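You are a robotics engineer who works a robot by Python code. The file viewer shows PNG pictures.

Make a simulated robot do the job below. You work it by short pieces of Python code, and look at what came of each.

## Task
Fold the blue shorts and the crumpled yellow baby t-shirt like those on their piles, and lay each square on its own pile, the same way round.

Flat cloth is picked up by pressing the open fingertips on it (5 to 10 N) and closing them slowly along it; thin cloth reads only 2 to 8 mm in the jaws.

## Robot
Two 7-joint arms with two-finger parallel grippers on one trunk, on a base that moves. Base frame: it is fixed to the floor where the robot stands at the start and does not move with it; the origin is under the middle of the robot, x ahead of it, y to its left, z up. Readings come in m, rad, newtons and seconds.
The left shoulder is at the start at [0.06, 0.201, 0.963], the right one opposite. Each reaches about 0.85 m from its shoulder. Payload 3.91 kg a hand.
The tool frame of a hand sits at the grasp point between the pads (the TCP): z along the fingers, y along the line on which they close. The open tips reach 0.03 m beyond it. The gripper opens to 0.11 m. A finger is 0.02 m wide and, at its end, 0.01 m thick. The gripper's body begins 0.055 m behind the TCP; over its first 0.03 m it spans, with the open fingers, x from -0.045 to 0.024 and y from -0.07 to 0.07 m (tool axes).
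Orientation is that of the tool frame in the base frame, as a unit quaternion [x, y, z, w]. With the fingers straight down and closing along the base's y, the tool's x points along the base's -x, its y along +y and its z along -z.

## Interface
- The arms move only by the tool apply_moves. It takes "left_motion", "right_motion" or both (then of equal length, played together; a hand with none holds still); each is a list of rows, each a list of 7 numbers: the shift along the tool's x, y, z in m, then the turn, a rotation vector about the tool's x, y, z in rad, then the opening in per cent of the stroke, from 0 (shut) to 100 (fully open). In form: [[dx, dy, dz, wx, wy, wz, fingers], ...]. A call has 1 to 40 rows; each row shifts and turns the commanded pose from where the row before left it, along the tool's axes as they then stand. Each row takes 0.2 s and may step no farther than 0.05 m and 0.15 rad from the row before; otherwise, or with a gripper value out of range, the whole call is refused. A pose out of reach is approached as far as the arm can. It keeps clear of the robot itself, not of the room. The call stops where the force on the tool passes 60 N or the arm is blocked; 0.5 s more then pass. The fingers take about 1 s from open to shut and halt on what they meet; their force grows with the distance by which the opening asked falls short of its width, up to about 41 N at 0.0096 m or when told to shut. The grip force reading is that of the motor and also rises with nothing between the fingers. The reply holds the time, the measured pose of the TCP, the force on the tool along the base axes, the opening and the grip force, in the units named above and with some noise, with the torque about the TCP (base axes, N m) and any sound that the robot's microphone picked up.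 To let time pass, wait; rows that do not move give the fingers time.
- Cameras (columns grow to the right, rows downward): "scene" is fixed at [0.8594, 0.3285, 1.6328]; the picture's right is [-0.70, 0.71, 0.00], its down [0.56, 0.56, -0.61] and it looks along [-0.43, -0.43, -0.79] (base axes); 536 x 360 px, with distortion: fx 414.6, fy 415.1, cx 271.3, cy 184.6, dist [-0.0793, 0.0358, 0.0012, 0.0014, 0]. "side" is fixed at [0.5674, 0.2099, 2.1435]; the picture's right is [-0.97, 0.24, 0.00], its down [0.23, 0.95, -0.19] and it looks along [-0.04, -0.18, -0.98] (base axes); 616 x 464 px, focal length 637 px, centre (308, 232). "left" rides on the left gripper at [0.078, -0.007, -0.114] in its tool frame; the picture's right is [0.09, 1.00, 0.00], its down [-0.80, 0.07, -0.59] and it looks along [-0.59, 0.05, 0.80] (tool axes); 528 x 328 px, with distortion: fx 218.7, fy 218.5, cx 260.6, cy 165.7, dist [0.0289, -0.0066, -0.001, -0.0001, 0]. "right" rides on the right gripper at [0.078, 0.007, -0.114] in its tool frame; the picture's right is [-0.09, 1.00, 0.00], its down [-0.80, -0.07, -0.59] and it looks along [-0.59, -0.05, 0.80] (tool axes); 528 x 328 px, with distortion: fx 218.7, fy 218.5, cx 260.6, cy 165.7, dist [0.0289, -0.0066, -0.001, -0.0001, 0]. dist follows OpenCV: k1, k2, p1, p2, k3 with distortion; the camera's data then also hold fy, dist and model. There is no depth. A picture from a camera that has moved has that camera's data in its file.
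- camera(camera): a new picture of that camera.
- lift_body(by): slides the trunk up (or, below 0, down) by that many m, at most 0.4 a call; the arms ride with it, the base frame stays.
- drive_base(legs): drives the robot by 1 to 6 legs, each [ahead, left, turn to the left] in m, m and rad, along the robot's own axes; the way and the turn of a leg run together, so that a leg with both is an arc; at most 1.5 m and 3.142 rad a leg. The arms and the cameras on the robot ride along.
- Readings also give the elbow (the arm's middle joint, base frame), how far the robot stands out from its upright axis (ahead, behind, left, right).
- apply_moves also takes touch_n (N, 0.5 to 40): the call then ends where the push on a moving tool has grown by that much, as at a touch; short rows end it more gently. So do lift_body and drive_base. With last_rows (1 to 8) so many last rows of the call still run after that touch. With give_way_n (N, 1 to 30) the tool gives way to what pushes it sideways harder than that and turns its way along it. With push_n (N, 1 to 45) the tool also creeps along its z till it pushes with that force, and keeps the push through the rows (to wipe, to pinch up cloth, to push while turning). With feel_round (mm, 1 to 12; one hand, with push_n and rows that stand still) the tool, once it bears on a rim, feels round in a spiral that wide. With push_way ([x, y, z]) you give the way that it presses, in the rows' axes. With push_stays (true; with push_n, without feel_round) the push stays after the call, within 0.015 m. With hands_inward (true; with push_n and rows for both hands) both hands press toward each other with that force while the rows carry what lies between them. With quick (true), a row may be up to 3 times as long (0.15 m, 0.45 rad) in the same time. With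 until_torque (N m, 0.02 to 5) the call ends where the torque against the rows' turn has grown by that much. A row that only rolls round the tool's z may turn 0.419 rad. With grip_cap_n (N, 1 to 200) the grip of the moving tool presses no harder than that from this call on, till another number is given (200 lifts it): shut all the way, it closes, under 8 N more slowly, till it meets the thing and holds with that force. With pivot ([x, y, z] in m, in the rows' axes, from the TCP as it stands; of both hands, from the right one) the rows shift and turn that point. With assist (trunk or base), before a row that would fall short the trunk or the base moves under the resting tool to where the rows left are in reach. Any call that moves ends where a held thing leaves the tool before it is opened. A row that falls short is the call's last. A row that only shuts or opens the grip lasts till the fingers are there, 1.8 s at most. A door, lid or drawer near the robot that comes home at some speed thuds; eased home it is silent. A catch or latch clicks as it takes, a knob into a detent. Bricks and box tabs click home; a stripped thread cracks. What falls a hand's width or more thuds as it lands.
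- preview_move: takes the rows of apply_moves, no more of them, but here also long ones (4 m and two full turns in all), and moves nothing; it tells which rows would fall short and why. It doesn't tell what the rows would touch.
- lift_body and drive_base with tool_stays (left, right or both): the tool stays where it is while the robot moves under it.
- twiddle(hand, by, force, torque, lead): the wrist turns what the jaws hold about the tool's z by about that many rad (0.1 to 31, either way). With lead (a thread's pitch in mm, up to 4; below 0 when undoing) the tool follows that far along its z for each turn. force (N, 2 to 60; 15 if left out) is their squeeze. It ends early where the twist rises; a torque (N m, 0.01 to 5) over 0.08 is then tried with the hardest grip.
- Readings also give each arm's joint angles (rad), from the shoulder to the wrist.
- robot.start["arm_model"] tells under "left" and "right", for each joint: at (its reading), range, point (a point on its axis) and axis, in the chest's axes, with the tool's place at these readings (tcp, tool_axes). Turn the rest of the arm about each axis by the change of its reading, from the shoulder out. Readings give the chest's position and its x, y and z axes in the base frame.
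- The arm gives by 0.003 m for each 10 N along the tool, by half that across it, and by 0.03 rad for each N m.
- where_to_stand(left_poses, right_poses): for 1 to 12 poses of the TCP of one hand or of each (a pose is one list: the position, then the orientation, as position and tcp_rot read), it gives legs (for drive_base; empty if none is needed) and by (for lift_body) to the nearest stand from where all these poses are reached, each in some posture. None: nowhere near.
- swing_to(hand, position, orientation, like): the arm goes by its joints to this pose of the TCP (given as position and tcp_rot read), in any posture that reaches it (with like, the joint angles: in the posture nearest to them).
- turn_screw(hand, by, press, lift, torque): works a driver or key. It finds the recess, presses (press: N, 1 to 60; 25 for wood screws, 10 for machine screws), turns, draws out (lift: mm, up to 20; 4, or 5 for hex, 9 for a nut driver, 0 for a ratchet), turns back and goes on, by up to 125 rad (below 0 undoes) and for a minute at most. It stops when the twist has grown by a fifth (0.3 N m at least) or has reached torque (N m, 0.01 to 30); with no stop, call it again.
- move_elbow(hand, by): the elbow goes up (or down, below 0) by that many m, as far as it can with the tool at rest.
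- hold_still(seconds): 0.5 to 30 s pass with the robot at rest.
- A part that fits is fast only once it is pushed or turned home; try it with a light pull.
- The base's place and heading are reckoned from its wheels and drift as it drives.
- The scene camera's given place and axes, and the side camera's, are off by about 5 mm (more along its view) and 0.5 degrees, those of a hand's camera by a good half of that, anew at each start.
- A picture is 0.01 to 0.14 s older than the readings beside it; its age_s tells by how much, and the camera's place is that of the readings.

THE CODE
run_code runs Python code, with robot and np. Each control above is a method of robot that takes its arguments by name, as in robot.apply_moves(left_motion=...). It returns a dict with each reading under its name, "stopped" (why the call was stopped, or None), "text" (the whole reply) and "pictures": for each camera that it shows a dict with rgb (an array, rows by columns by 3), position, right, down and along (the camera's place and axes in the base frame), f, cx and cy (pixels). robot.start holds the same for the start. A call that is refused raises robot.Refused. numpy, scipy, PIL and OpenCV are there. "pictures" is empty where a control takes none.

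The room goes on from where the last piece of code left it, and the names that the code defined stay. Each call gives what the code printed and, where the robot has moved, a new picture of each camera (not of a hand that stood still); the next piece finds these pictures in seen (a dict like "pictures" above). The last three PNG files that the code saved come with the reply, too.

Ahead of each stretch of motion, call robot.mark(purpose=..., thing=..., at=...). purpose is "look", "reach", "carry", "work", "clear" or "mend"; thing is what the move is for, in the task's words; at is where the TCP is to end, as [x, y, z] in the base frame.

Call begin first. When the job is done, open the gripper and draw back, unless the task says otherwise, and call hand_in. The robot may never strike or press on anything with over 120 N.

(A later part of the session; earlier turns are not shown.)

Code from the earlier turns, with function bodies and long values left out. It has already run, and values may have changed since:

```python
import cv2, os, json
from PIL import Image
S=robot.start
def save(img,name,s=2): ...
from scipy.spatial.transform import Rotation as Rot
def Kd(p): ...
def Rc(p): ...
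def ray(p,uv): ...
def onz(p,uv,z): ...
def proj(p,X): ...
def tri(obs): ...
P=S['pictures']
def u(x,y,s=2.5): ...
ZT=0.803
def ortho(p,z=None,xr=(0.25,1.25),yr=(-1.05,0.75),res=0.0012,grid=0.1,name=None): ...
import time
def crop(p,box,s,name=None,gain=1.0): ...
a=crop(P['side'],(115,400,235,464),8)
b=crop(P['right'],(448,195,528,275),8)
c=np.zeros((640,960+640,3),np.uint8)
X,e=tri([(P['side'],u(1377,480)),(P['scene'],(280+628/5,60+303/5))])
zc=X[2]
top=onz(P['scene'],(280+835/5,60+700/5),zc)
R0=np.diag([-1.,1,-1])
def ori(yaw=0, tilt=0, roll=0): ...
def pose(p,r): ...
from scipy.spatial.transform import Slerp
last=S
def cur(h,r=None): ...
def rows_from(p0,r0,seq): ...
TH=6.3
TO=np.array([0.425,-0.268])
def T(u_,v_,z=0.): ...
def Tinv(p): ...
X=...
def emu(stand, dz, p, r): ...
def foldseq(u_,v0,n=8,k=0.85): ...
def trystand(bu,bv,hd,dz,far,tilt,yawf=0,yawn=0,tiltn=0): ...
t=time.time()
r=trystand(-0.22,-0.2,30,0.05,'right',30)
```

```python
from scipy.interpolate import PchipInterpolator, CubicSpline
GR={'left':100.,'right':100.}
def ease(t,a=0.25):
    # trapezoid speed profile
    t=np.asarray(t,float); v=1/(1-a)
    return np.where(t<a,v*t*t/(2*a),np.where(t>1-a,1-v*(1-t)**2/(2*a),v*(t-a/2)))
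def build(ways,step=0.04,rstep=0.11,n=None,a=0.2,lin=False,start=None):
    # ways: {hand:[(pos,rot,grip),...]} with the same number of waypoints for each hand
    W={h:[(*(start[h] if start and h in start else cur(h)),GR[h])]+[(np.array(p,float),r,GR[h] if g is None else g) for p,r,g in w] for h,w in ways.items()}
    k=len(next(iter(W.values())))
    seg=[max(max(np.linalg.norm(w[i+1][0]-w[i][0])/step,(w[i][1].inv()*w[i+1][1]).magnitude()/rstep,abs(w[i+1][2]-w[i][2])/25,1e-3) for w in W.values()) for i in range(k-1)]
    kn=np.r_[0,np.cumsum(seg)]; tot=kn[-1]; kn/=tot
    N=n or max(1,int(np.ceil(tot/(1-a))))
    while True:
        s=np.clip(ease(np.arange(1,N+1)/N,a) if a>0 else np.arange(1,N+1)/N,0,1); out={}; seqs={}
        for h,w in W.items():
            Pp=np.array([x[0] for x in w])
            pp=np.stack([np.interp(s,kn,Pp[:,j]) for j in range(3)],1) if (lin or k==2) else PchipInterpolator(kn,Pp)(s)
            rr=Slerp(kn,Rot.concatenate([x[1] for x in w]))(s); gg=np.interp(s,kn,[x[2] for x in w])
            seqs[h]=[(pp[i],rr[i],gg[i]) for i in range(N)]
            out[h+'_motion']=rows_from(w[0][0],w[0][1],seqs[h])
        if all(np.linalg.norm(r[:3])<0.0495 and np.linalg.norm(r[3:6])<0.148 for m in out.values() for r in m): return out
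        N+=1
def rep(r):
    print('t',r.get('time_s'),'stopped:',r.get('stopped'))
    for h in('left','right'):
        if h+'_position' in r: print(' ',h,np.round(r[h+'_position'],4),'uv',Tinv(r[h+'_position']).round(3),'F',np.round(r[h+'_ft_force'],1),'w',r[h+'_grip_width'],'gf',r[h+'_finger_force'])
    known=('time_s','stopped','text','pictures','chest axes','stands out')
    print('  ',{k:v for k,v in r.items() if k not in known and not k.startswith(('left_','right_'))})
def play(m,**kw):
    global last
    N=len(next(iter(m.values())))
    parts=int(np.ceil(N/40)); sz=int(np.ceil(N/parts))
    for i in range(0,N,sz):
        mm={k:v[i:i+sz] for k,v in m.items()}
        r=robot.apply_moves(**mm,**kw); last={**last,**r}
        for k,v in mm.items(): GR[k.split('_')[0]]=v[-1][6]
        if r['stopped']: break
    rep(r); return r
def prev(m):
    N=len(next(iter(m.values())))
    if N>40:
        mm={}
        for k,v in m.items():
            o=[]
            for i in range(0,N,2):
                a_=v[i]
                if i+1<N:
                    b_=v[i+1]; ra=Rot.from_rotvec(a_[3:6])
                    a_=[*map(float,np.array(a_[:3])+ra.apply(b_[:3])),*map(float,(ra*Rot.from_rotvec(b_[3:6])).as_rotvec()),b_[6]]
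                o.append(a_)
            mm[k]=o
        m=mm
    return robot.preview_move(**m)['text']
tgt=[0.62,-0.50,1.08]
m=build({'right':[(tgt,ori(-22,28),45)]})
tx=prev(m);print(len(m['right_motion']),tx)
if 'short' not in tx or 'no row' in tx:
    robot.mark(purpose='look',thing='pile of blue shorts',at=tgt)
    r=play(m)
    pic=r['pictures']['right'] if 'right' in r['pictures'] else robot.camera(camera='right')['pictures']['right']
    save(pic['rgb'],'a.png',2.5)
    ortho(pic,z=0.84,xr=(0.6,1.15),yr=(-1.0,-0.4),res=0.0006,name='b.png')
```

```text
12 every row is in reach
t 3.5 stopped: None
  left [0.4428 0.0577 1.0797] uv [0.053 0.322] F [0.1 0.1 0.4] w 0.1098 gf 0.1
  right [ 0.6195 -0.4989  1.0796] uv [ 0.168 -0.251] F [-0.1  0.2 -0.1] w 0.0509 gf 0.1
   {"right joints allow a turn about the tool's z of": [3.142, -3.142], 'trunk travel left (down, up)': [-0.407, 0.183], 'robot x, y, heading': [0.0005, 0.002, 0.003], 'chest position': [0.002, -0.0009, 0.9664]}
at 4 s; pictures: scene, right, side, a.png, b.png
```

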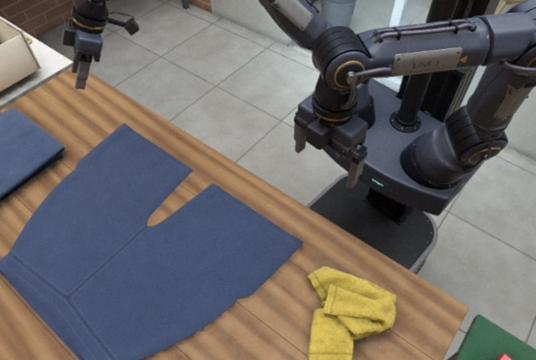

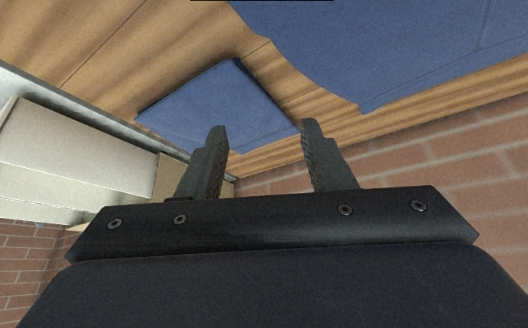

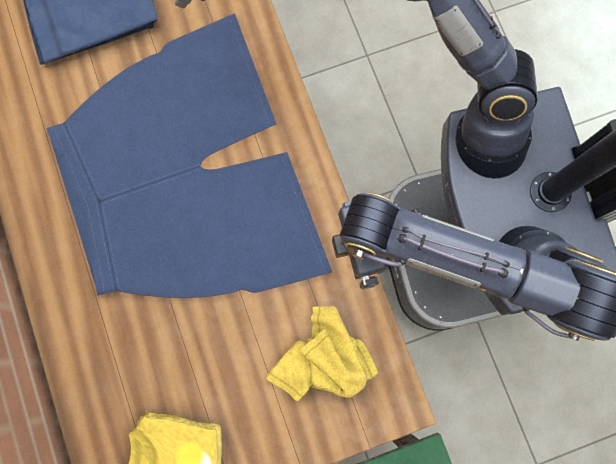

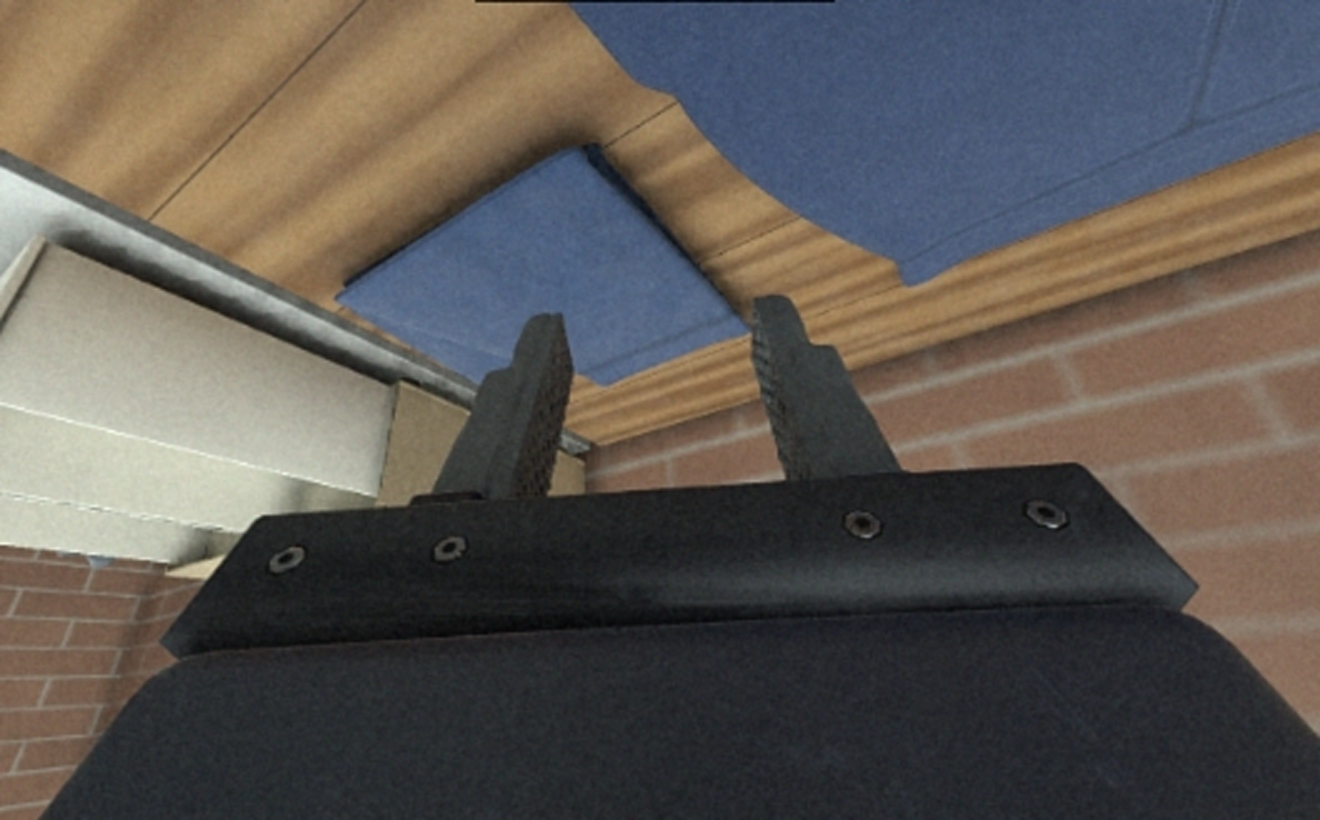

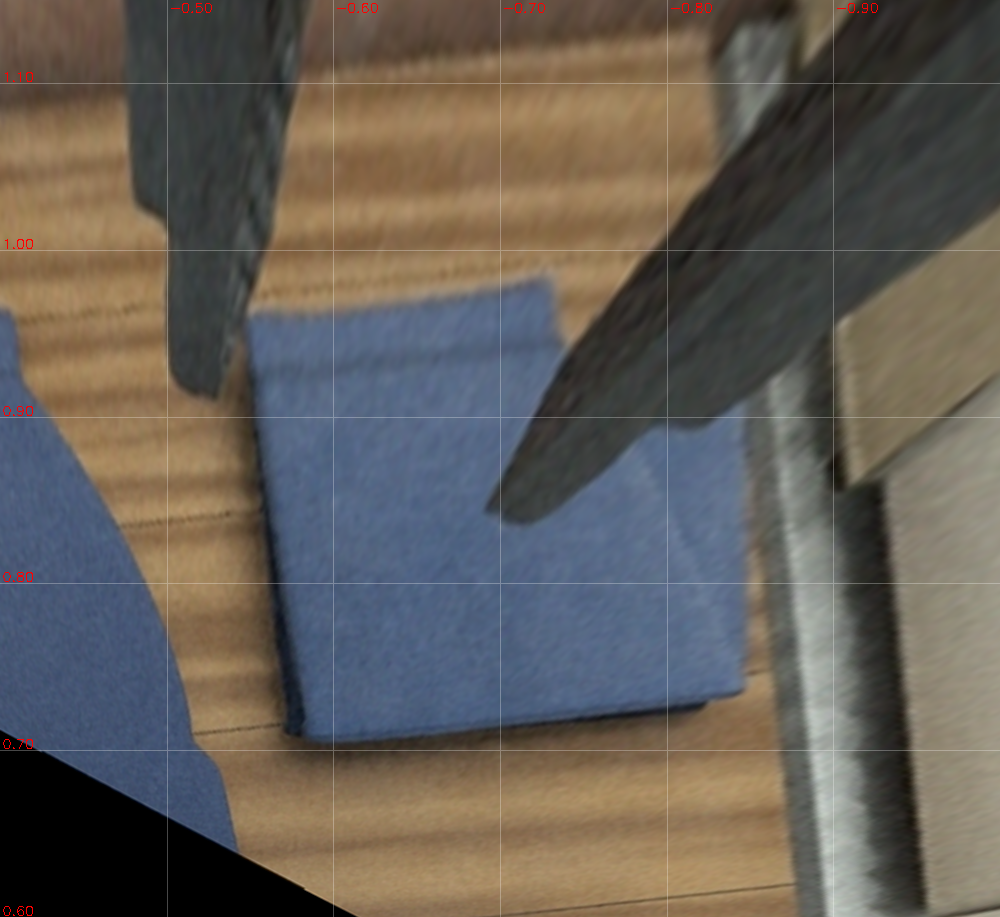

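```python
def snap(c):
    return robot.camera(camera=c)['pictures'][c]
def avg(c,n=5):
    ps=[snap(c) for _ in range(n)]
    p=dict(ps[-1]); p['rgb']=np.clip(np.mean([q['rgb'].astype(np.float32) for q in ps],0)+.5,0,255).astype(np.uint8)
    for k in('position','right','down','along'): p[k]=np.mean([q[k] for q in ps],0)
    return p
pR1=avg('right',6); sd0=avg('side',4); sc0=avg('scene',4)
crop(pR1,(125,45,315,165),8,'a.png',1.5)
a=crop(sc0,(0,95,80,205),8,None,1.6)
Image.fromarray(a).save('b.png')
print(robot.camera(camera='side')['text'])
```

```text
taken
at 4 s; pictures: a.png, b.png
```

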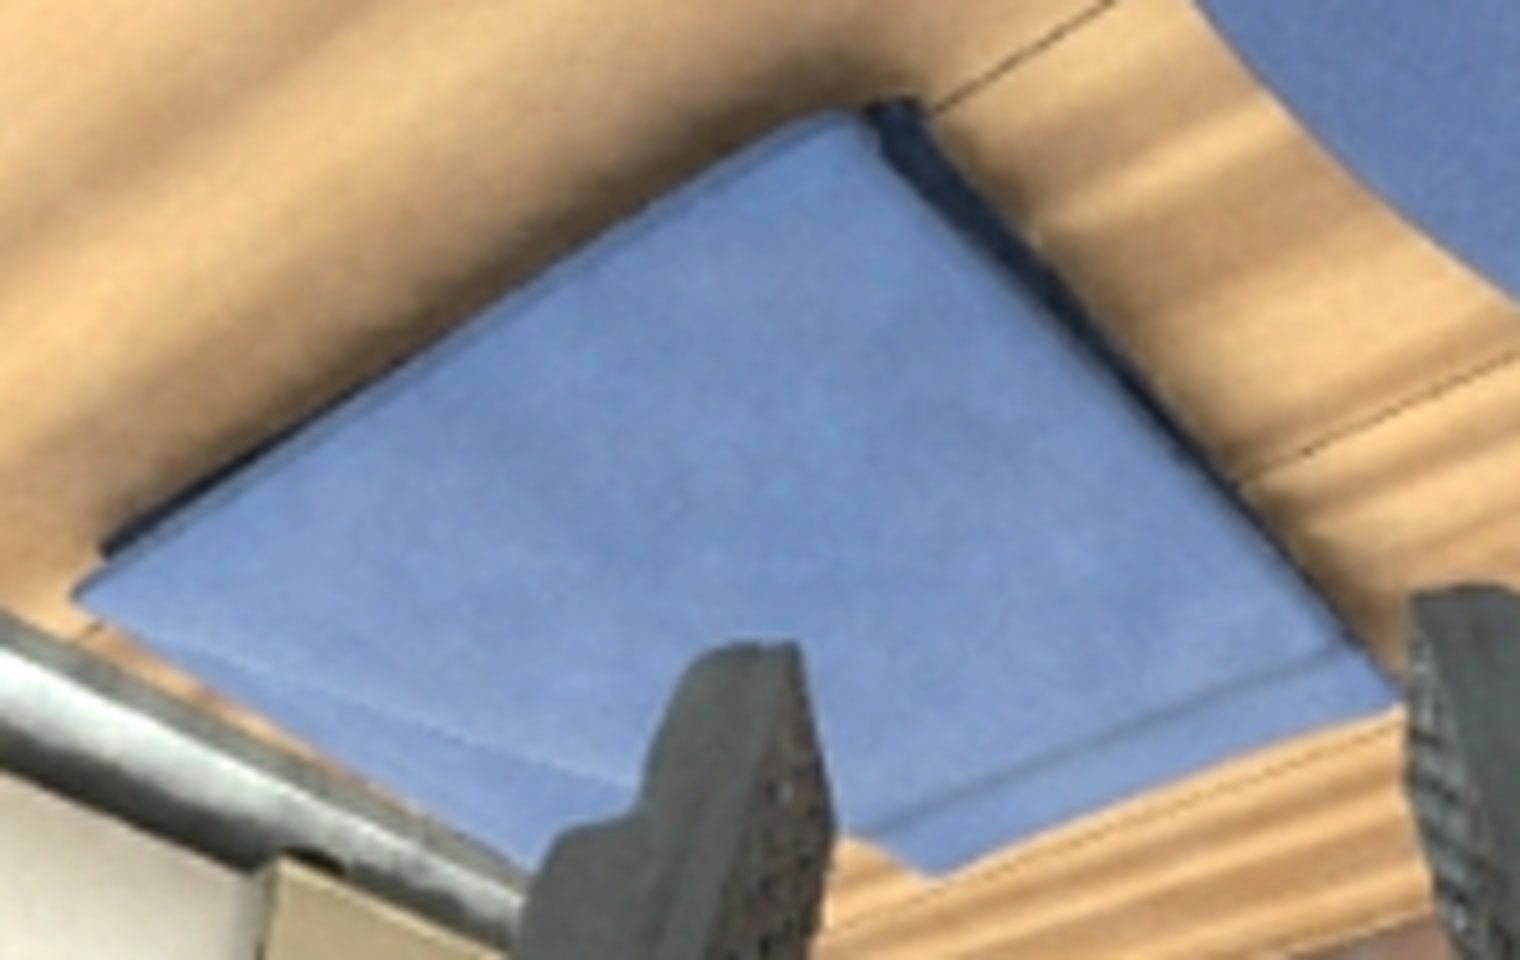

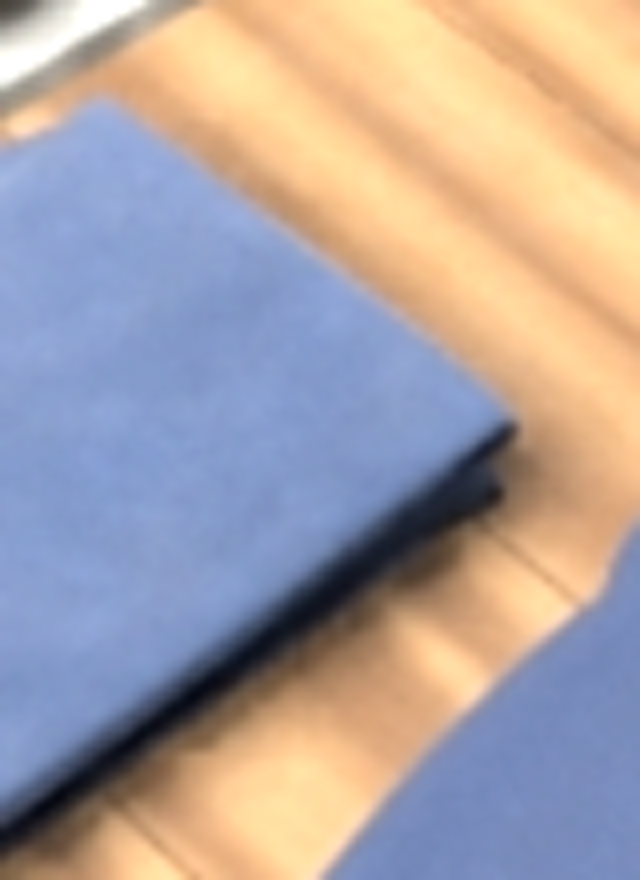

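```python
def c8(x,y,ox,oy,s=8): return ((x+.5)/s-.5+ox,(y+.5)/s-.5+oy)
obs={'NL':[(pR1,c8(850,115,125,45)),(sc0,c8(514,420,0,95)),(sd0,c8(1176,155,10,0))],
'NR':[(pR1,c8(75,598,125,45)),(sc0,c8(100,96,0,95))],
'FL':[(pR1,c8(1400,703,125,45)),(sd0,c8(275,498,10,0))],
'bandL':[(pR1,c8(1345,645,125,45)),(sd0,c8(415,440,10,0))],
'lowNL':[(pR1,c8(915,98,125,45)),(sc0,c8(500,490,0,95)),(sd0,c8(1138,222,10,0))],
'wR':[(pR1,u(912,286)),(sd0,u(119,321))],
'wm':[(pR1,u(1194,127)),(sd0,u(251,502)),(sc0,u(170,745))]}
for k,o in obs.items():
    X,e=tri(o); print(k,X.round(4),Tinv(X).round(3),e)
for z in (0.82,0.83):
  for k,q in dict(NL=(850,115),NR=(75,598),FL=(1400,703),FR=(932,878),legR=(520,870)).items():
    X=onz(pR1,c8(*q,125,45),z); print(z,k,X.round(3),Tinv(X).round(3))
```

```text
NL [ 0.7207 -0.5896  0.8258] [ 0.259 -0.352] [array([1. , 1.3]), array([1.1, 1.1]), array([ 0.1, -1.8])]
NR [ 0.7517 -0.8723  0.8191] [ 0.258 -0.636] [array([-0. ,  0.1]), array([0.1, 0.1])]
FL [ 0.9875 -0.5517  0.8198] [ 0.528 -0.344] [array([ 1. , -1.1]), array([-0.9, -1.8])]
bandL [ 0.9458 -0.5573  0.822 ] [ 0.486 -0.345] [array([ 0.8, -1. ]), array([-0.7, -1.4])]
lowNL [ 0.7368 -0.5836  0.8071] [ 0.275 -0.348] [array([1. , 1.7]), array([1.2, 1.3]), array([ 0.3, -2.1])]
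wR [ 1.0079 -0.3971  0.811 ] [ 0.565 -0.192] [array([ 0.2, -0.3]), array([-0.3, -0.4])]
wm [ 0.9254 -0.2106  0.807 ] [0.504 0.002] [array([0.1, 0.4]), array([-0.1, -0.8]), array([0.6, 0.6])]
0.82 NL [ 0.722 -0.592  0.82 ] [ 0.259 -0.355]
0.82 NR [ 0.751 -0.871  0.82 ] [ 0.258 -0.635]
0.82 FL [ 0.991 -0.556  0.82 ] [ 0.531 -0.348]
0.82 FR [ 1.015 -0.748  0.82 ] [ 0.533 -0.542]
0.82 legR [ 0.932 -0.875  0.82 ] [ 0.437 -0.659]
0.83 NL [ 0.715 -0.588  0.83 ] [ 0.253 -0.35 ]
0.83 NR [ 0.743 -0.857  0.83 ] [ 0.252 -0.621]
0.83 FL [ 0.976 -0.552  0.83 ] [ 0.516 -0.343]
0.83 FR [ 0.999 -0.739  0.83 ] [ 0.519 -0.531]
0.83 legR [ 0.919 -0.862  0.83 ] [ 0.425 -0.644]
at 4 s; pictures: none, as the robot has not moved
```

```python
def tcp(tip,r): return np.array(tip,float)-0.03*r.apply([0,0,1])
def short(tx):
    import re
    return re.sub(r'; another posture.*?\)|; with assist.*?\)',')',tx).replace('\n',' | ')
def tryfold(bu,bv,hd,dz,far,tilt,d,roll=0,tiltn=0,hd2=None,verbose=True):
    near='left' if far=='right' else 'right'
    b1=T(bu,bv); b2=T(bu,bv-d); st1=(b1[0],b1[1],hd+TH); st2=(b2[0],b2[1],(hd if hd2 is None else hd2)+TH)
    m={}
    for h,(u_,v0,tl,hh) in {far:(0.54,0.165,tilt,0.09),near:(0.12,0.285,tiltn,0.2)}.items():
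        a_=min(d/2,0.125)
        L=[(st1,v0,0.1,0),(st1,v0,0,0),(st1,(v0+a_)/2,hh*0.6,0),(st1,a_,hh,0),(st2,-a_,hh,roll*0.3),(st2,-(v0+a_)/2,hh*0.6,roll*0.7),(st2,-v0,0.015,roll),(st2,-v0-0.03,0.06,roll)]
        seq=[]
        for st,v_,z_,ro in L:
            r=Rot.from_euler('z',TH,degrees=True)*Rot.from_euler('x',ro,degrees=True)*ori(0,tl)
            seq.append((*emu(st,dz,tcp(T(u_,v_,0.8+z_),r),r),30))
        # a harmless way from the present pose
        p0,r0=cur(h)
        mid=(np.array([0.55,0.2 if h=='left' else -0.25,1.05]),ori(0,10),30)
        m[h+'_motion']=rows_from(p0,r0,[mid]+seq)
    return short(robot.preview_move(**m)['text'])
for args in [(-0.23,-0.05,35,0.1,'right',28,0.25,0),(-0.23,-0.05,35,0.1,'right',28,0.35,0),(-0.23,-0.05,35,0.1,'right',28,0.35,30),(-0.23,-0.05,35,0.1,'right',28,0.45,40),
             (-0.21,0.0,20,0.1,'right',28,0.35,0),(-0.21,0.0,20,0.1,'right',28,0.45,30),(-0.21,0.0,20,0.17,'right',28,0.35,30),
             (-0.23,0.3,-35,0.1,'left',28,0.25,40),(-0.23,0.3,-35,0.1,'left',28,0.35,40),(-0.21,0.3,-20,0.1,'left',28,0.35,40),(-0.21,0.3,-20,0.1,'left',28,0.5,40),(-0.21,0.25,-20,0.17,'left',28,0.3,40)]:
    print(args,tryfold(*args))
```

```text
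(-0.23, -0.05, 35, 0.1, 'right', 28, 0.25, 0) every row is in reach
(-0.23, -0.05, 35, 0.1, 'right', 28, 0.35, 0) every row is in reach
(-0.23, -0.05, 35, 0.1, 'right', 28, 0.35, 30) every row is in reach
(-0.23, -0.05, 35, 0.1, 'right', 28, 0.45, 40) right hand would fall short: row 6, 7 (row 6: joint 4 at its end (1 is at the shoulder); short by 0.047 m and 0.052 rad)
(-0.21, 0.0, 20, 0.1, 'right', 28, 0.35, 0) every row is in reach
(-0.21, 0.0, 20, 0.1, 'right', 28, 0.45, 30) right hand would fall short: row 6, 7 (row 6: joint 4 at its end (1 is at the shoulder); short by 0.071 m and 0.052 rad)
(-0.21, 0.0, 20, 0.17, 'right', 28, 0.35, 30) every row is in reach
(-0.23, 0.3, -35, 0.1, 'left', 28, 0.25, 40) left hand would fall short: row 8, 9 (row 8: joint 4 at its end (1 is at the shoulder); short by 0.047 m and 0.209 rad; no clear posture reaches the last pose from here; it does with the base 0.2 m ahead and 0.0 to the left)
(-0.23, 0.3, -35, 0.1, 'left', 28, 0.35, 40) every row is in reach
(-0.21, 0.3, -20, 0.1, 'left', 28, 0.35, 40) left hand would fall short: row 8, 9 (row 8: joint 4 at its end (1 is at the shoulder); short by 0.017 m and 0.07 rad; no clear posture reaches the last pose from here; it does with the base 0.1 m ahead and 0.0 to the left; it does with the tool turned by [0.14, -0.384, -0.332] rad about the base axes)
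(-0.21, 0.3, -20, 0.1, 'left', 28, 0.5, 40) every row is in reach
(-0.21, 0.25, -20, 0.17, 'left', 28, 0.3, 40) left hand would fall short: row 8, 9 (row 8: joint 4 at its end (1 is at the shoulder); short by 0.03 m and 0.122 rad; no clear posture reaches the last pose from here; it does with the base 0.1 m ahead and 0.0 to the left; it does with the tool turned by [-0.244, -0.279, -0.367] rad about the base axes)
at 4 s; pictures: scene, side
```

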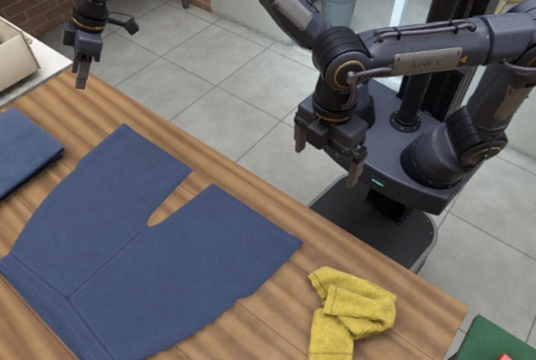

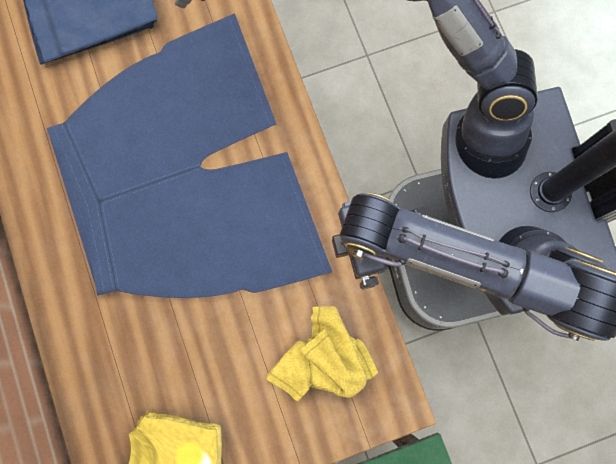

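```python
def tryfold2(bu,bv,hd,dz,tilt,d,roll=0,rollf=None,tiltn=0,far='right'):
    near='left' if far=='right' else 'right'
    rollf=roll if rollf is None else rollf
    b1=T(bu,bv); b2=T(bu,bv-d); st1=(b1[0],b1[1],hd+TH); st2=(b2[0],b2[1],hd+TH)
    m={}
    for h,(u_,v0,tl,hh,rl) in {far:(0.54,0.165,tilt,0.125,rollf),near:(0.12,0.285,tiltn,0.23,roll)}.items():
        a_=d/2
        if d>0: hh=min(hh,0.85*np.sqrt(v0**2-a_**2))
        L=[(st1,v0,0.1,0),(st1,v0,0,0),(st1,(v0+a_)/2,hh*0.6,0),(st1,a_,hh,0),(st2,-a_-0.001,hh,rl*0.1),(st2,-(v0+a_)/2,hh*0.6,rl*0.6),(st2,-v0,0.015,rl),(st2,-v0-0.03,0.05,rl)]
        seq=[]
        for st,v_,z_,ro in L:
            r=Rot.from_euler('z',TH,degrees=True)*Rot.from_euler('x',ro,degrees=True)*ori(0,tl)
            seq.append((*emu(st,dz,tcp(T(u_,v_,0.8+z_),r),r),30))
        p0,r0=cur(h)
        mid=(np.array([0.55,0.2 if h=='left' else -0.25,1.05]),ori(0,10),30)
        m[h+'_motion']=rows_from(p0,r0,[mid]+seq)
    return short(robot.preview_move(**m)['text'])
for args in [(-0.19,-0.12,20,0.15,32,0,0),(-0.19,-0.12,20,0.15,32,0,30),(-0.17,-0.1,10,0.15,32,0,0),(-0.17,-0.1,10,0.15,32,0,30),(-0.21,-0.15,35,0.15,32,0,0),(-0.21,-0.15,35,0.15,32,0,30),
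             (-0.2,-0.05,25,0.12,28,0.2,40),(-0.2,-0.05,25,0.12,28,0.25,45),(-0.21,-0.08,30,0.12,28,0.25,45),(-0.2,-0.05,25,0.16,28,0.25,45),(-0.2,-0.05,20,0.14,30,0.25,50)]:
    print(args,tryfold2(*args))
```

```text
(-0.19, -0.12, 20, 0.15, 32, 0, 0) right hand would fall short: row 2, 3 (row 2: joint 4 at its end (1 is at the shoulder); short by 0.013 m and 0.017 rad)
(-0.19, -0.12, 20, 0.15, 32, 0, 30) left hand would fall short: row 7, 8, 9 (row 7: the arm would meet the other arm; short by 0.019 m and 0.035 rad) | right hand would fall short: row 2, 3 (row 2: joint 4 at its end (1 is at the shoulder); short by 0.013 m and 0.017 rad)
(-0.17, -0.1, 10, 0.15, 32, 0, 0) right hand would fall short: row 2, 3, 4 (row 2: joint 4 at its end (1 is at the shoulder); short by 0.025 m and 0.017 rad)
(-0.17, -0.1, 10, 0.15, 32, 0, 30) left hand would fall short: row 7, 8, 9 (row 7: the arm would meet the other arm; short by 0.015 m and 0.017 rad) | right hand would fall short: row 2, 3, 4 (row 2: joint 4 at its end (1 is at the shoulder); short by 0.025 m and 0.017 rad)
(-0.21, -0.15, 35, 0.15, 32, 0, 0) every row is in reach
(-0.21, -0.15, 35, 0.15, 32, 0, 30) left hand would fall short: row 7, 8, 9 (row 7: the arm would meet the other arm; short by 0.037 m and 0.052 rad; no clear posture reaches the last pose from here; it does with the base -0.071 m ahead and -0.071 to the left; it does with the tool turned by [-0.436, 0.297, 0.0] rad about the base axes)
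(-0.2, -0.05, 25, 0.12, 28, 0.2, 40) left hand would fall short: row 8 (row 8: the arm would meet the robot's body; short by 0.018 m and 0.035 rad)
(-0.2, -0.05, 25, 0.12, 28, 0.25, 45) left hand would fall short: row 8 (row 8: the arm would meet the robot's body; short by 0.026 m and 0.052 rad)
(-0.21, -0.08, 30, 0.12, 28, 0.25, 45) left hand would fall short: row 8 (row 8: the arm would meet the robot's body; short by 0.023 m and 0.052 rad)
(-0.2, -0.05, 25, 0.16, 28, 0.25, 45) left hand would fall short: row 8, 9 (row 8: the arm would meet the robot's body; short by 0.061 m and 0.122 rad; the last pose is in reach with the trunk moved by -0.05 m)
(-0.2, -0.05, 20, 0.14, 30, 0.25, 50) left hand would fall short: row 8, 9 (row 8: the arm would meet the robot's body; short by 0.046 m and 0.105 rad; the last pose is in reach with the trunk moved by -0.05 m)
at 4 s; pictures: scene, side
```

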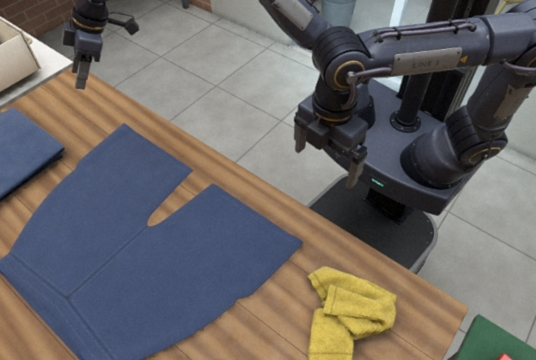

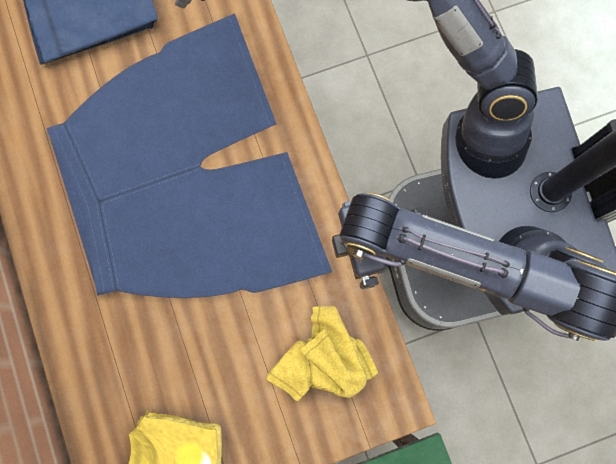

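```python
print('legs of table',[Tinv(onz(P['right'],u(*q),0)).round(2) for q in [(350,183),(995,32)]])
def leg_to(x,y,hd):
    bx,by,bh=last['robot x, y, heading']
    d=Rot.from_euler('z',-bh).apply([x-bx,y-by,0])[:2]; th=np.radians(hd)-bh
    if abs(th)<1e-4: return [float(d[0]),float(d[1]),float(th)]
    V=np.array([[np.sin(th),-(1-np.cos(th))],[1-np.cos(th),np.sin(th)]])/th
    a=np.linalg.solve(V,d); return [float(a[0]),float(a[1]),float(th)]
def do(r):
    global last
    last={**last,**r}; rep(r); return r
b=T(-0.21,-0.08); L=leg_to(b[0],b[1],30+TH); print(b,L)
robot.mark(purpose='reach',thing='blue shorts',at=[float(x) for x in T(0.12,0.29,0.83)])
do(robot.lift_body(by=0.11))
r=do(robot.drive_base(legs=[L]))
```

```text
legs of table [array([ 0.04, -0.63]), array([0.04, 0.63])]
[ 0.22504694 -0.37056108  0.        ] [0.0983039310382362, -0.43122573671958503, 0.6305545184739416]
t 5.5 stopped: None
  left [0.4428 0.0578 1.1896] uv [0.053 0.322] F [0.  0.  0.5] w 0.1098 gf 0.0
  right [ 0.6191 -0.4993  1.1885] uv [ 0.168 -0.251] F [-0.1 -0.1  0.1] w 0.0509 gf 0.0
   {'trunk travel left (down, up)': [-0.517, 0.073], 'robot x, y, heading': [0.0005, 0.002, 0.003], 'chest position': [0.0024, -0.001, 1.076]}
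t 8.5 stopped: None
  left [ 0.5442 -0.0622  1.1899] uv [0.141 0.191] F [-0.1  0.1  0.1] w 0.1098 gf 0.1
  right [ 1.0166 -0.4051  1.1892] uv [ 0.573 -0.201] F [ 0.2 -0.3 -0.1] w 0.0509 gf 0.1
   {'trunk travel left (down, up)': [-0.516, 0.074], 'robot x, y, heading': [0.2227, -0.3719, 0.634], 'chest position': [0.2243, -0.3702, 1.076]}
at 8 s; pictures: scene, right, left, side
```

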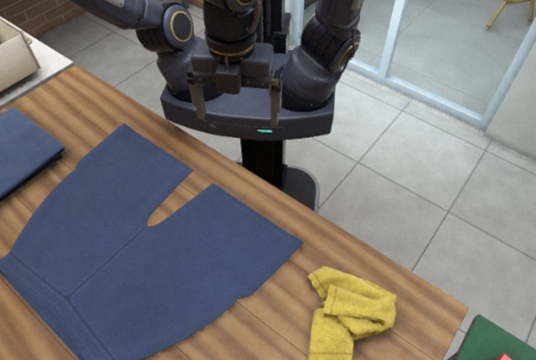

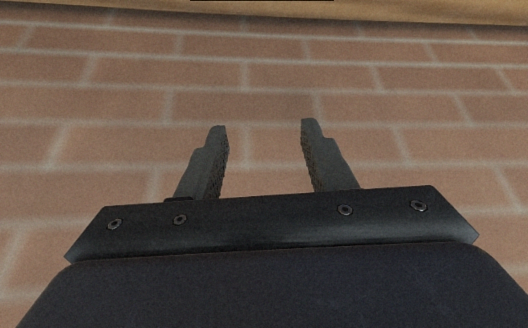

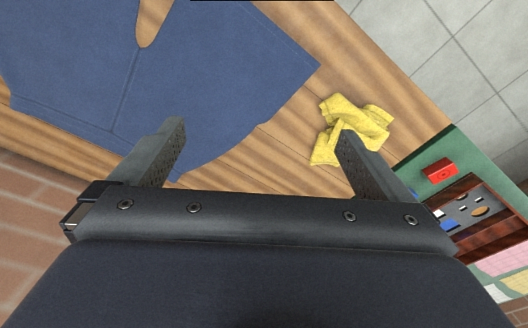

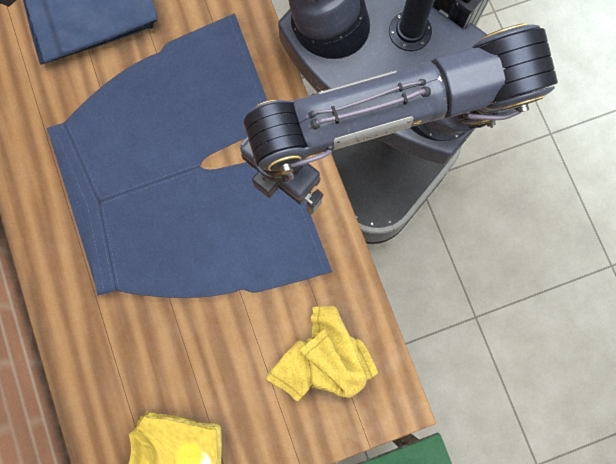

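```python
def oriT(yaw=0,tilt=0,roll=0):
    # in the table's axes: roll about u (fingertips to the left >0), then as ori
    return Rot.from_euler('z',TH,degrees=True)*Rot.from_euler('x',roll,degrees=True)*ori(yaw,tilt)
def tip(h,r=None):
    p,q=cur(h,r); return p+0.03*q.apply([0,0,1])
def lst(x): return [round(float(v),4) for v in x]
rL=oriT(0,0); rR=oriT(0,28)
pL=tcp(T(0.118,0.290,0.85),rL); pR=tcp(T(0.540,0.168,0.85),rR)
m=build({'left':[(pL,rL,30)],'right':[(pR,rR,30)]})
tx=prev(m); print(len(m['left_motion']),tx)
if tx.startswith('every'):
    robot.mark(purpose='reach',thing='blue shorts',at=lst(pL))
    r=play(m)
    pl=avg('left',3); pr=avg('right',3)
    a=ortho(pl,z=0.803,xr=(0.42,0.66),yr=(-0.09,0.15),res=0.0004,grid=0.02)
    b=ortho(pr,z=0.803,xr=(0.84,1.08),yr=(-0.16,0.08),res=0.0004,grid=0.02)
    Image.fromarray(np.hstack([a[:600,:600],b[:600,:600]])).save('a.png')
```

```text
16 every row is in reach
t 12.6 stopped: None
  left [0.51   0.034  0.8802] uv [0.118 0.291] F [0.  0.  0.1] w 0.0338 gf 0.0
  right [ 0.9294 -0.0434  0.8767] uv [0.526 0.168] F [ 0.4 -0.3  0. ] w 0.0338 gf 0.0
   {"left joints allow a turn about the tool's z of": [3.316, -4.189], "right joints allow a turn about the tool's z of": [2.269, -4.014], 'trunk travel left (down, up)': [-0.516, 0.074], 'robot x, y, heading': [0.2227, -0.3719, 0.634], 'chest position': [0.2241, -0.3687, 1.076]}
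at 13 s; pictures: scene, right, left, side, a.png
```

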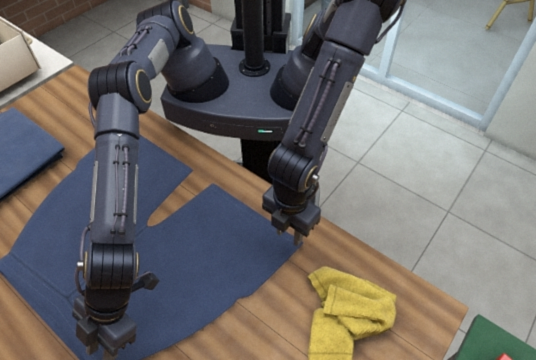

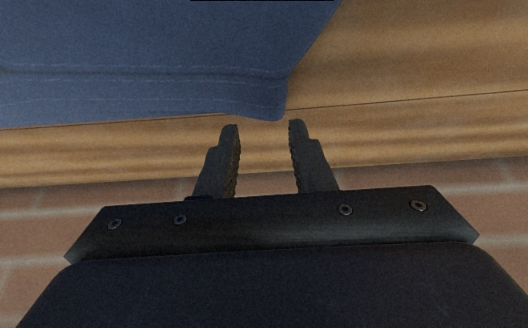

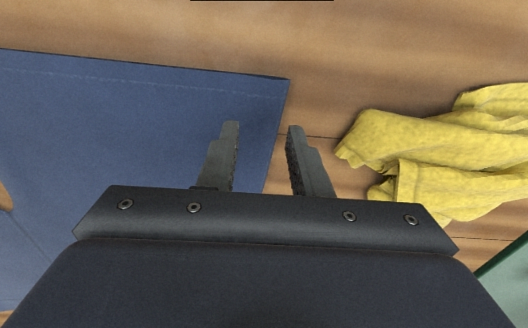

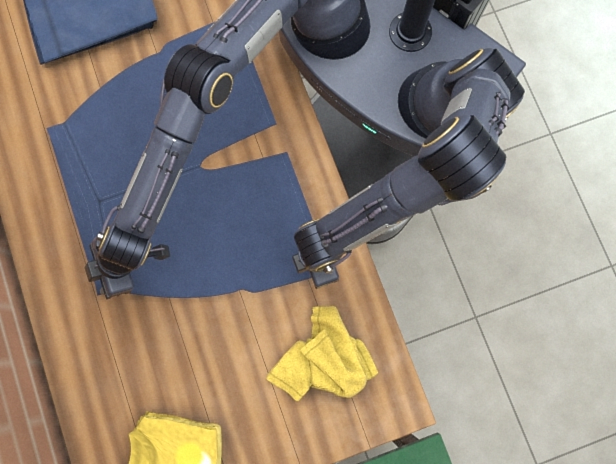

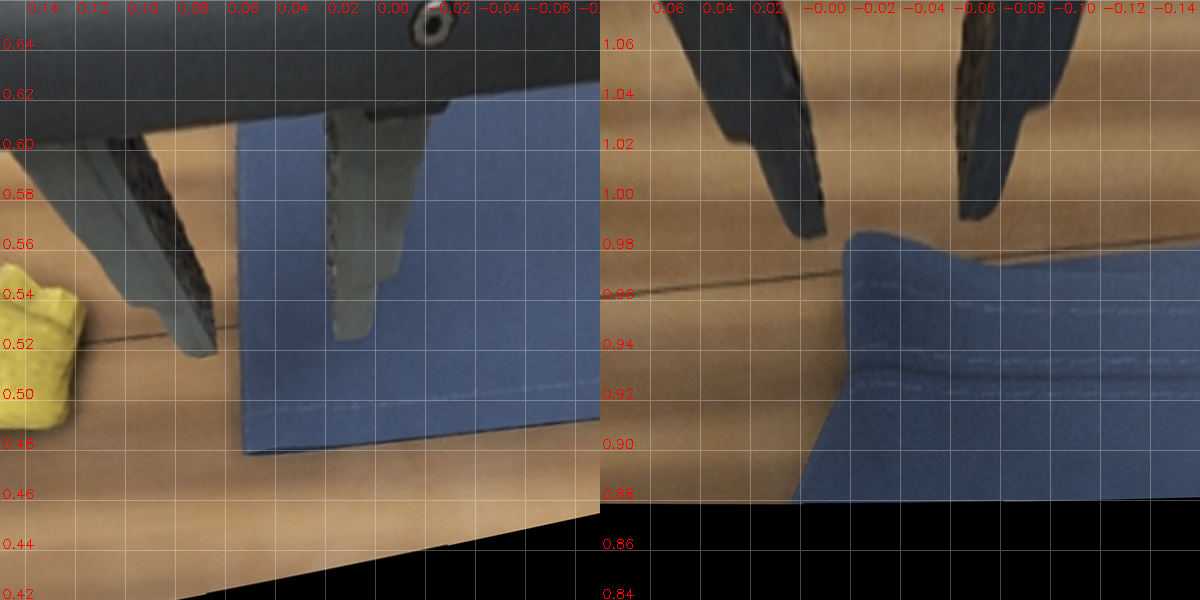

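```python
tL=np.array([0.509,0.027,0.816]); tR=np.array([0.942,-0.045,0.821])
robot.mark(purpose='reach',thing='blue shorts',at=lst(tcp(tL-[0,0,0.014],rL)))
r=play(build({'left':[(tcp(tL,rL),rL,30)],'right':[(tcp(tR,rR),rR,30)]},step=0.025))
dn=np.array([0,0,-0.024])
r=play(build({'left':[(tcp(tL+dn,rL),rL,30)],'right':[(tcp(tR+dn,rR),rR,30)]},n=8,a=0),touch_n=3)
print(r['text']); print(tip('left'),tip('right'))
```

```text
t 13.9 stopped: None
  left [0.5092 0.0264 0.8458] uv [0.116 0.283] F [0.1 0.3 0.1] w 0.0338 gf 0.0
  right [ 0.9282 -0.0473  0.8474] uv [0.524 0.164] F [0.1 0.1 0. ] w 0.0338 gf 0.0
   {"left joints allow a turn about the tool's z of": [3.491, -4.189], "right joints allow a turn about the tool's z of": [2.269, -4.014], 'trunk travel left (down, up)': [-0.516, 0.074], 'robot x, y, heading': [0.2227, -0.3719, 0.634], 'chest position': [0.2242, -0.3687, 1.076]}
t 15.6 stopped: stopped in row 6 (right hand): the force on the tool changed by as much as was asked; the commanded pose now lies on the row's line, as far along as the tool got
  left [0.5084 0.0264 0.8333] uv [0.115 0.283] F [ 0.6 -0.8  1.5] w 0.0236 gf 1.2
  right [ 0.9287 -0.0469  0.8363] uv [0.525 0.164] F [ 0.  -0.1  1. ] w 0.0331 gf 0.1
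   {"left joints allow a turn about the tool's z of": [3.491, -4.189], "right joints allow a turn about the tool's z of": [2.269, -4.014], 'trunk travel left (down, up)': [-0.516, 0.074], 'robot x, y, heading': [0.2227, -0.3719, 0.634], 'chest position': [0.2241, -0.3689, 1.076], 'stopped in row 6 (right hand)': "the force on the tool changed by as much as was asked; the commanded pose now lies on the row's line, as far along as the tool got"}
time_s: 15.6
left_position: [0.5084, 0.0264, 0.8333]
left_tcp_rot: [-0.055, 0.998, -0.001, 0.0]
left_ft_force: [0.6, -0.8, 1.5]
left_moment: [-0.02, 0.03, 0.0]
left_grip_width: 0.0236
left_finger_force: 1.2
left_joint angles: [-0.166, 0.859, -0.101, 1.784, -0.496, 0.593, -0.002]
left_elbow: [0.332, 0.006, 1.294]
right_position: [0.9287, -0.0469, 0.8363]
right_tcp_rot: [-0.056, 0.969, 0.015, 0.24]
right_ft_force: [0.0, -0.1, 1.0]
right_moment: [-0.02, -0.01, 0.03]
right_grip_width: 0.0331
right_finger_force: 0.1
right_joint angles: [-0.148, 1.438, -0.164, 0.565, -0.616, 0.855, 0.944]
right_elbow: [0.638, -0.275, 1.131]
left joints allow a turn about the tool's z of: [3.491, -4.189]
right joints allow a turn about the tool's z of: [2.269, -4.014]
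trunk travel left (down, up): [-0.516, 0.074]
robot x, y, heading: [0.2227, -0.3719, 0.634]
stands out: [0.79, 0.29, 0.3, 0.29]
chest position: [0.2241, -0.3689, 1.076]
chest axes: [[0.8048, 0.5936, -0.0027], [-0.5936, 0.8048, -0.0001], [0.0021, 0.0017, 1.0]]
stopped in row 6 (right hand): the force on the tool changed by as much as was asked; the commanded pose now lies on the row's line, as far along as the tool got
[0.5084033  0.02634006 0.80330006] [ 0.94260428 -0.04522137  0.80976977]
at 16 s; pictures: scene, right, left, side
```

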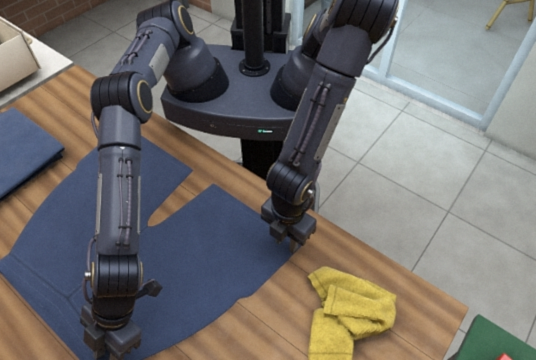

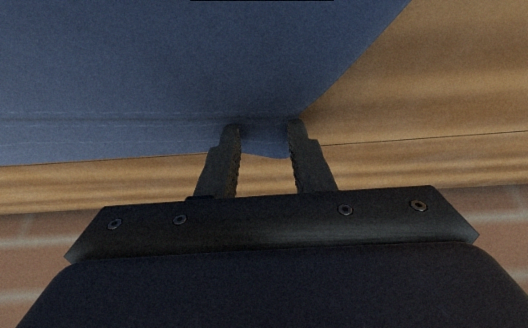

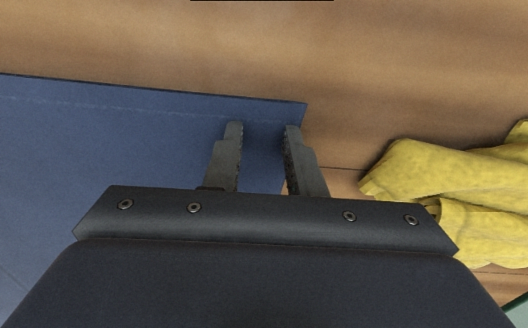

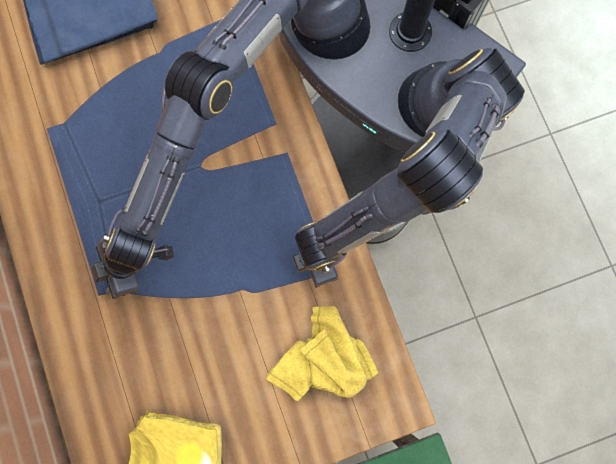

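```python
pl=avg('left',2); pr=avg('right',2)
Image.fromarray(np.hstack([crop(pl,(190,70,340,200),5,None,1.5),crop(pr,(190,70,340,200),5,None,1.8)])).save('a.png')
print(GR)
```

```text
{'left': 30.0, 'right': 30.0}
at 16 s; pictures: a.png
```

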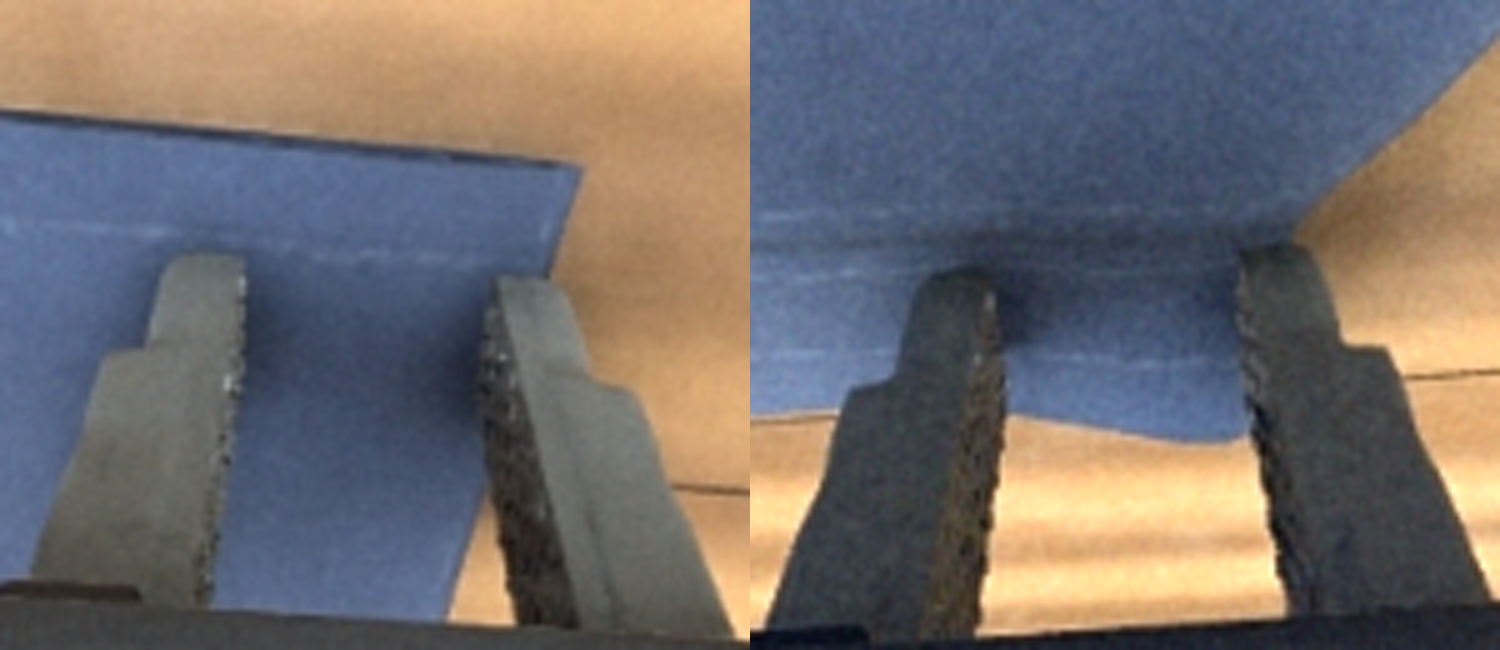

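```python
def still(gs): return [[0,0,0,0,0,0,float(g)] for g in gs]
robot.mark(purpose='work',thing='blue shorts',at=lst(cur('left')[0]))
gs=[30,30,30,30,25,20,15,10,5,0,0]
r=play({'left_motion':still(gs),'right_motion':still(gs)},push_n=7,push_way=[0.24,0,0.97])
print(r['text'][-400:]); print(tip('left'),tip('right'))
def handcrops(name='a.png',box=(190,70,340,200),s=5,g=1.5):
    pl=avg('left',2); pr=avg('right',2)
    Image.fromarray(np.hstack([crop(pl,box,s,None,g),crop(pr,box,s,None,g)])).save(name)
    return pl,pr
handcrops();
```

```text
t 23.9 stopped: None
  left [0.5087 0.0267 0.8331] uv [0.116 0.284] F [2.  0.3 8.6] w 0.0023 gf 16.1
  right [ 0.9287 -0.0463  0.8357] uv [0.525 0.165] F [-1.3 -1.2  6.6] w 0.0084 gf 36.2
   {"left joints allow a turn about the tool's z of": [3.491, -4.189], "right joints allow a turn about the tool's z of": [2.269, -4.014], 'trunk travel left (down, up)': [-0.516, 0.074], 'robot x, y, heading': [0.2227, -0.3719, 0.634], 'chest position': [0.2234, -0.3694, 1.0761]}
274, 1.13]
left joints allow a turn about the tool's z of: [3.491, -4.189]
right joints allow a turn about the tool's z of: [2.269, -4.014]
trunk travel left (down, up): [-0.516, 0.074]
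robot x, y, heading: [0.2227, -0.3719, 0.634]
stands out: [0.79, 0.29, 0.3, 0.29]
chest position: [0.2234, -0.3694, 1.0761]
chest axes: [[0.8048, 0.5936, -0.0019], [-0.5936, 0.8048, -0.0001], [0.0015, 0.0012, 1.0]]
[0.50894308 0.02665352 0.80310102] [ 0.94282841 -0.04468133  0.80928471]
at 24 s; pictures: scene, right, left, side, a.png
```

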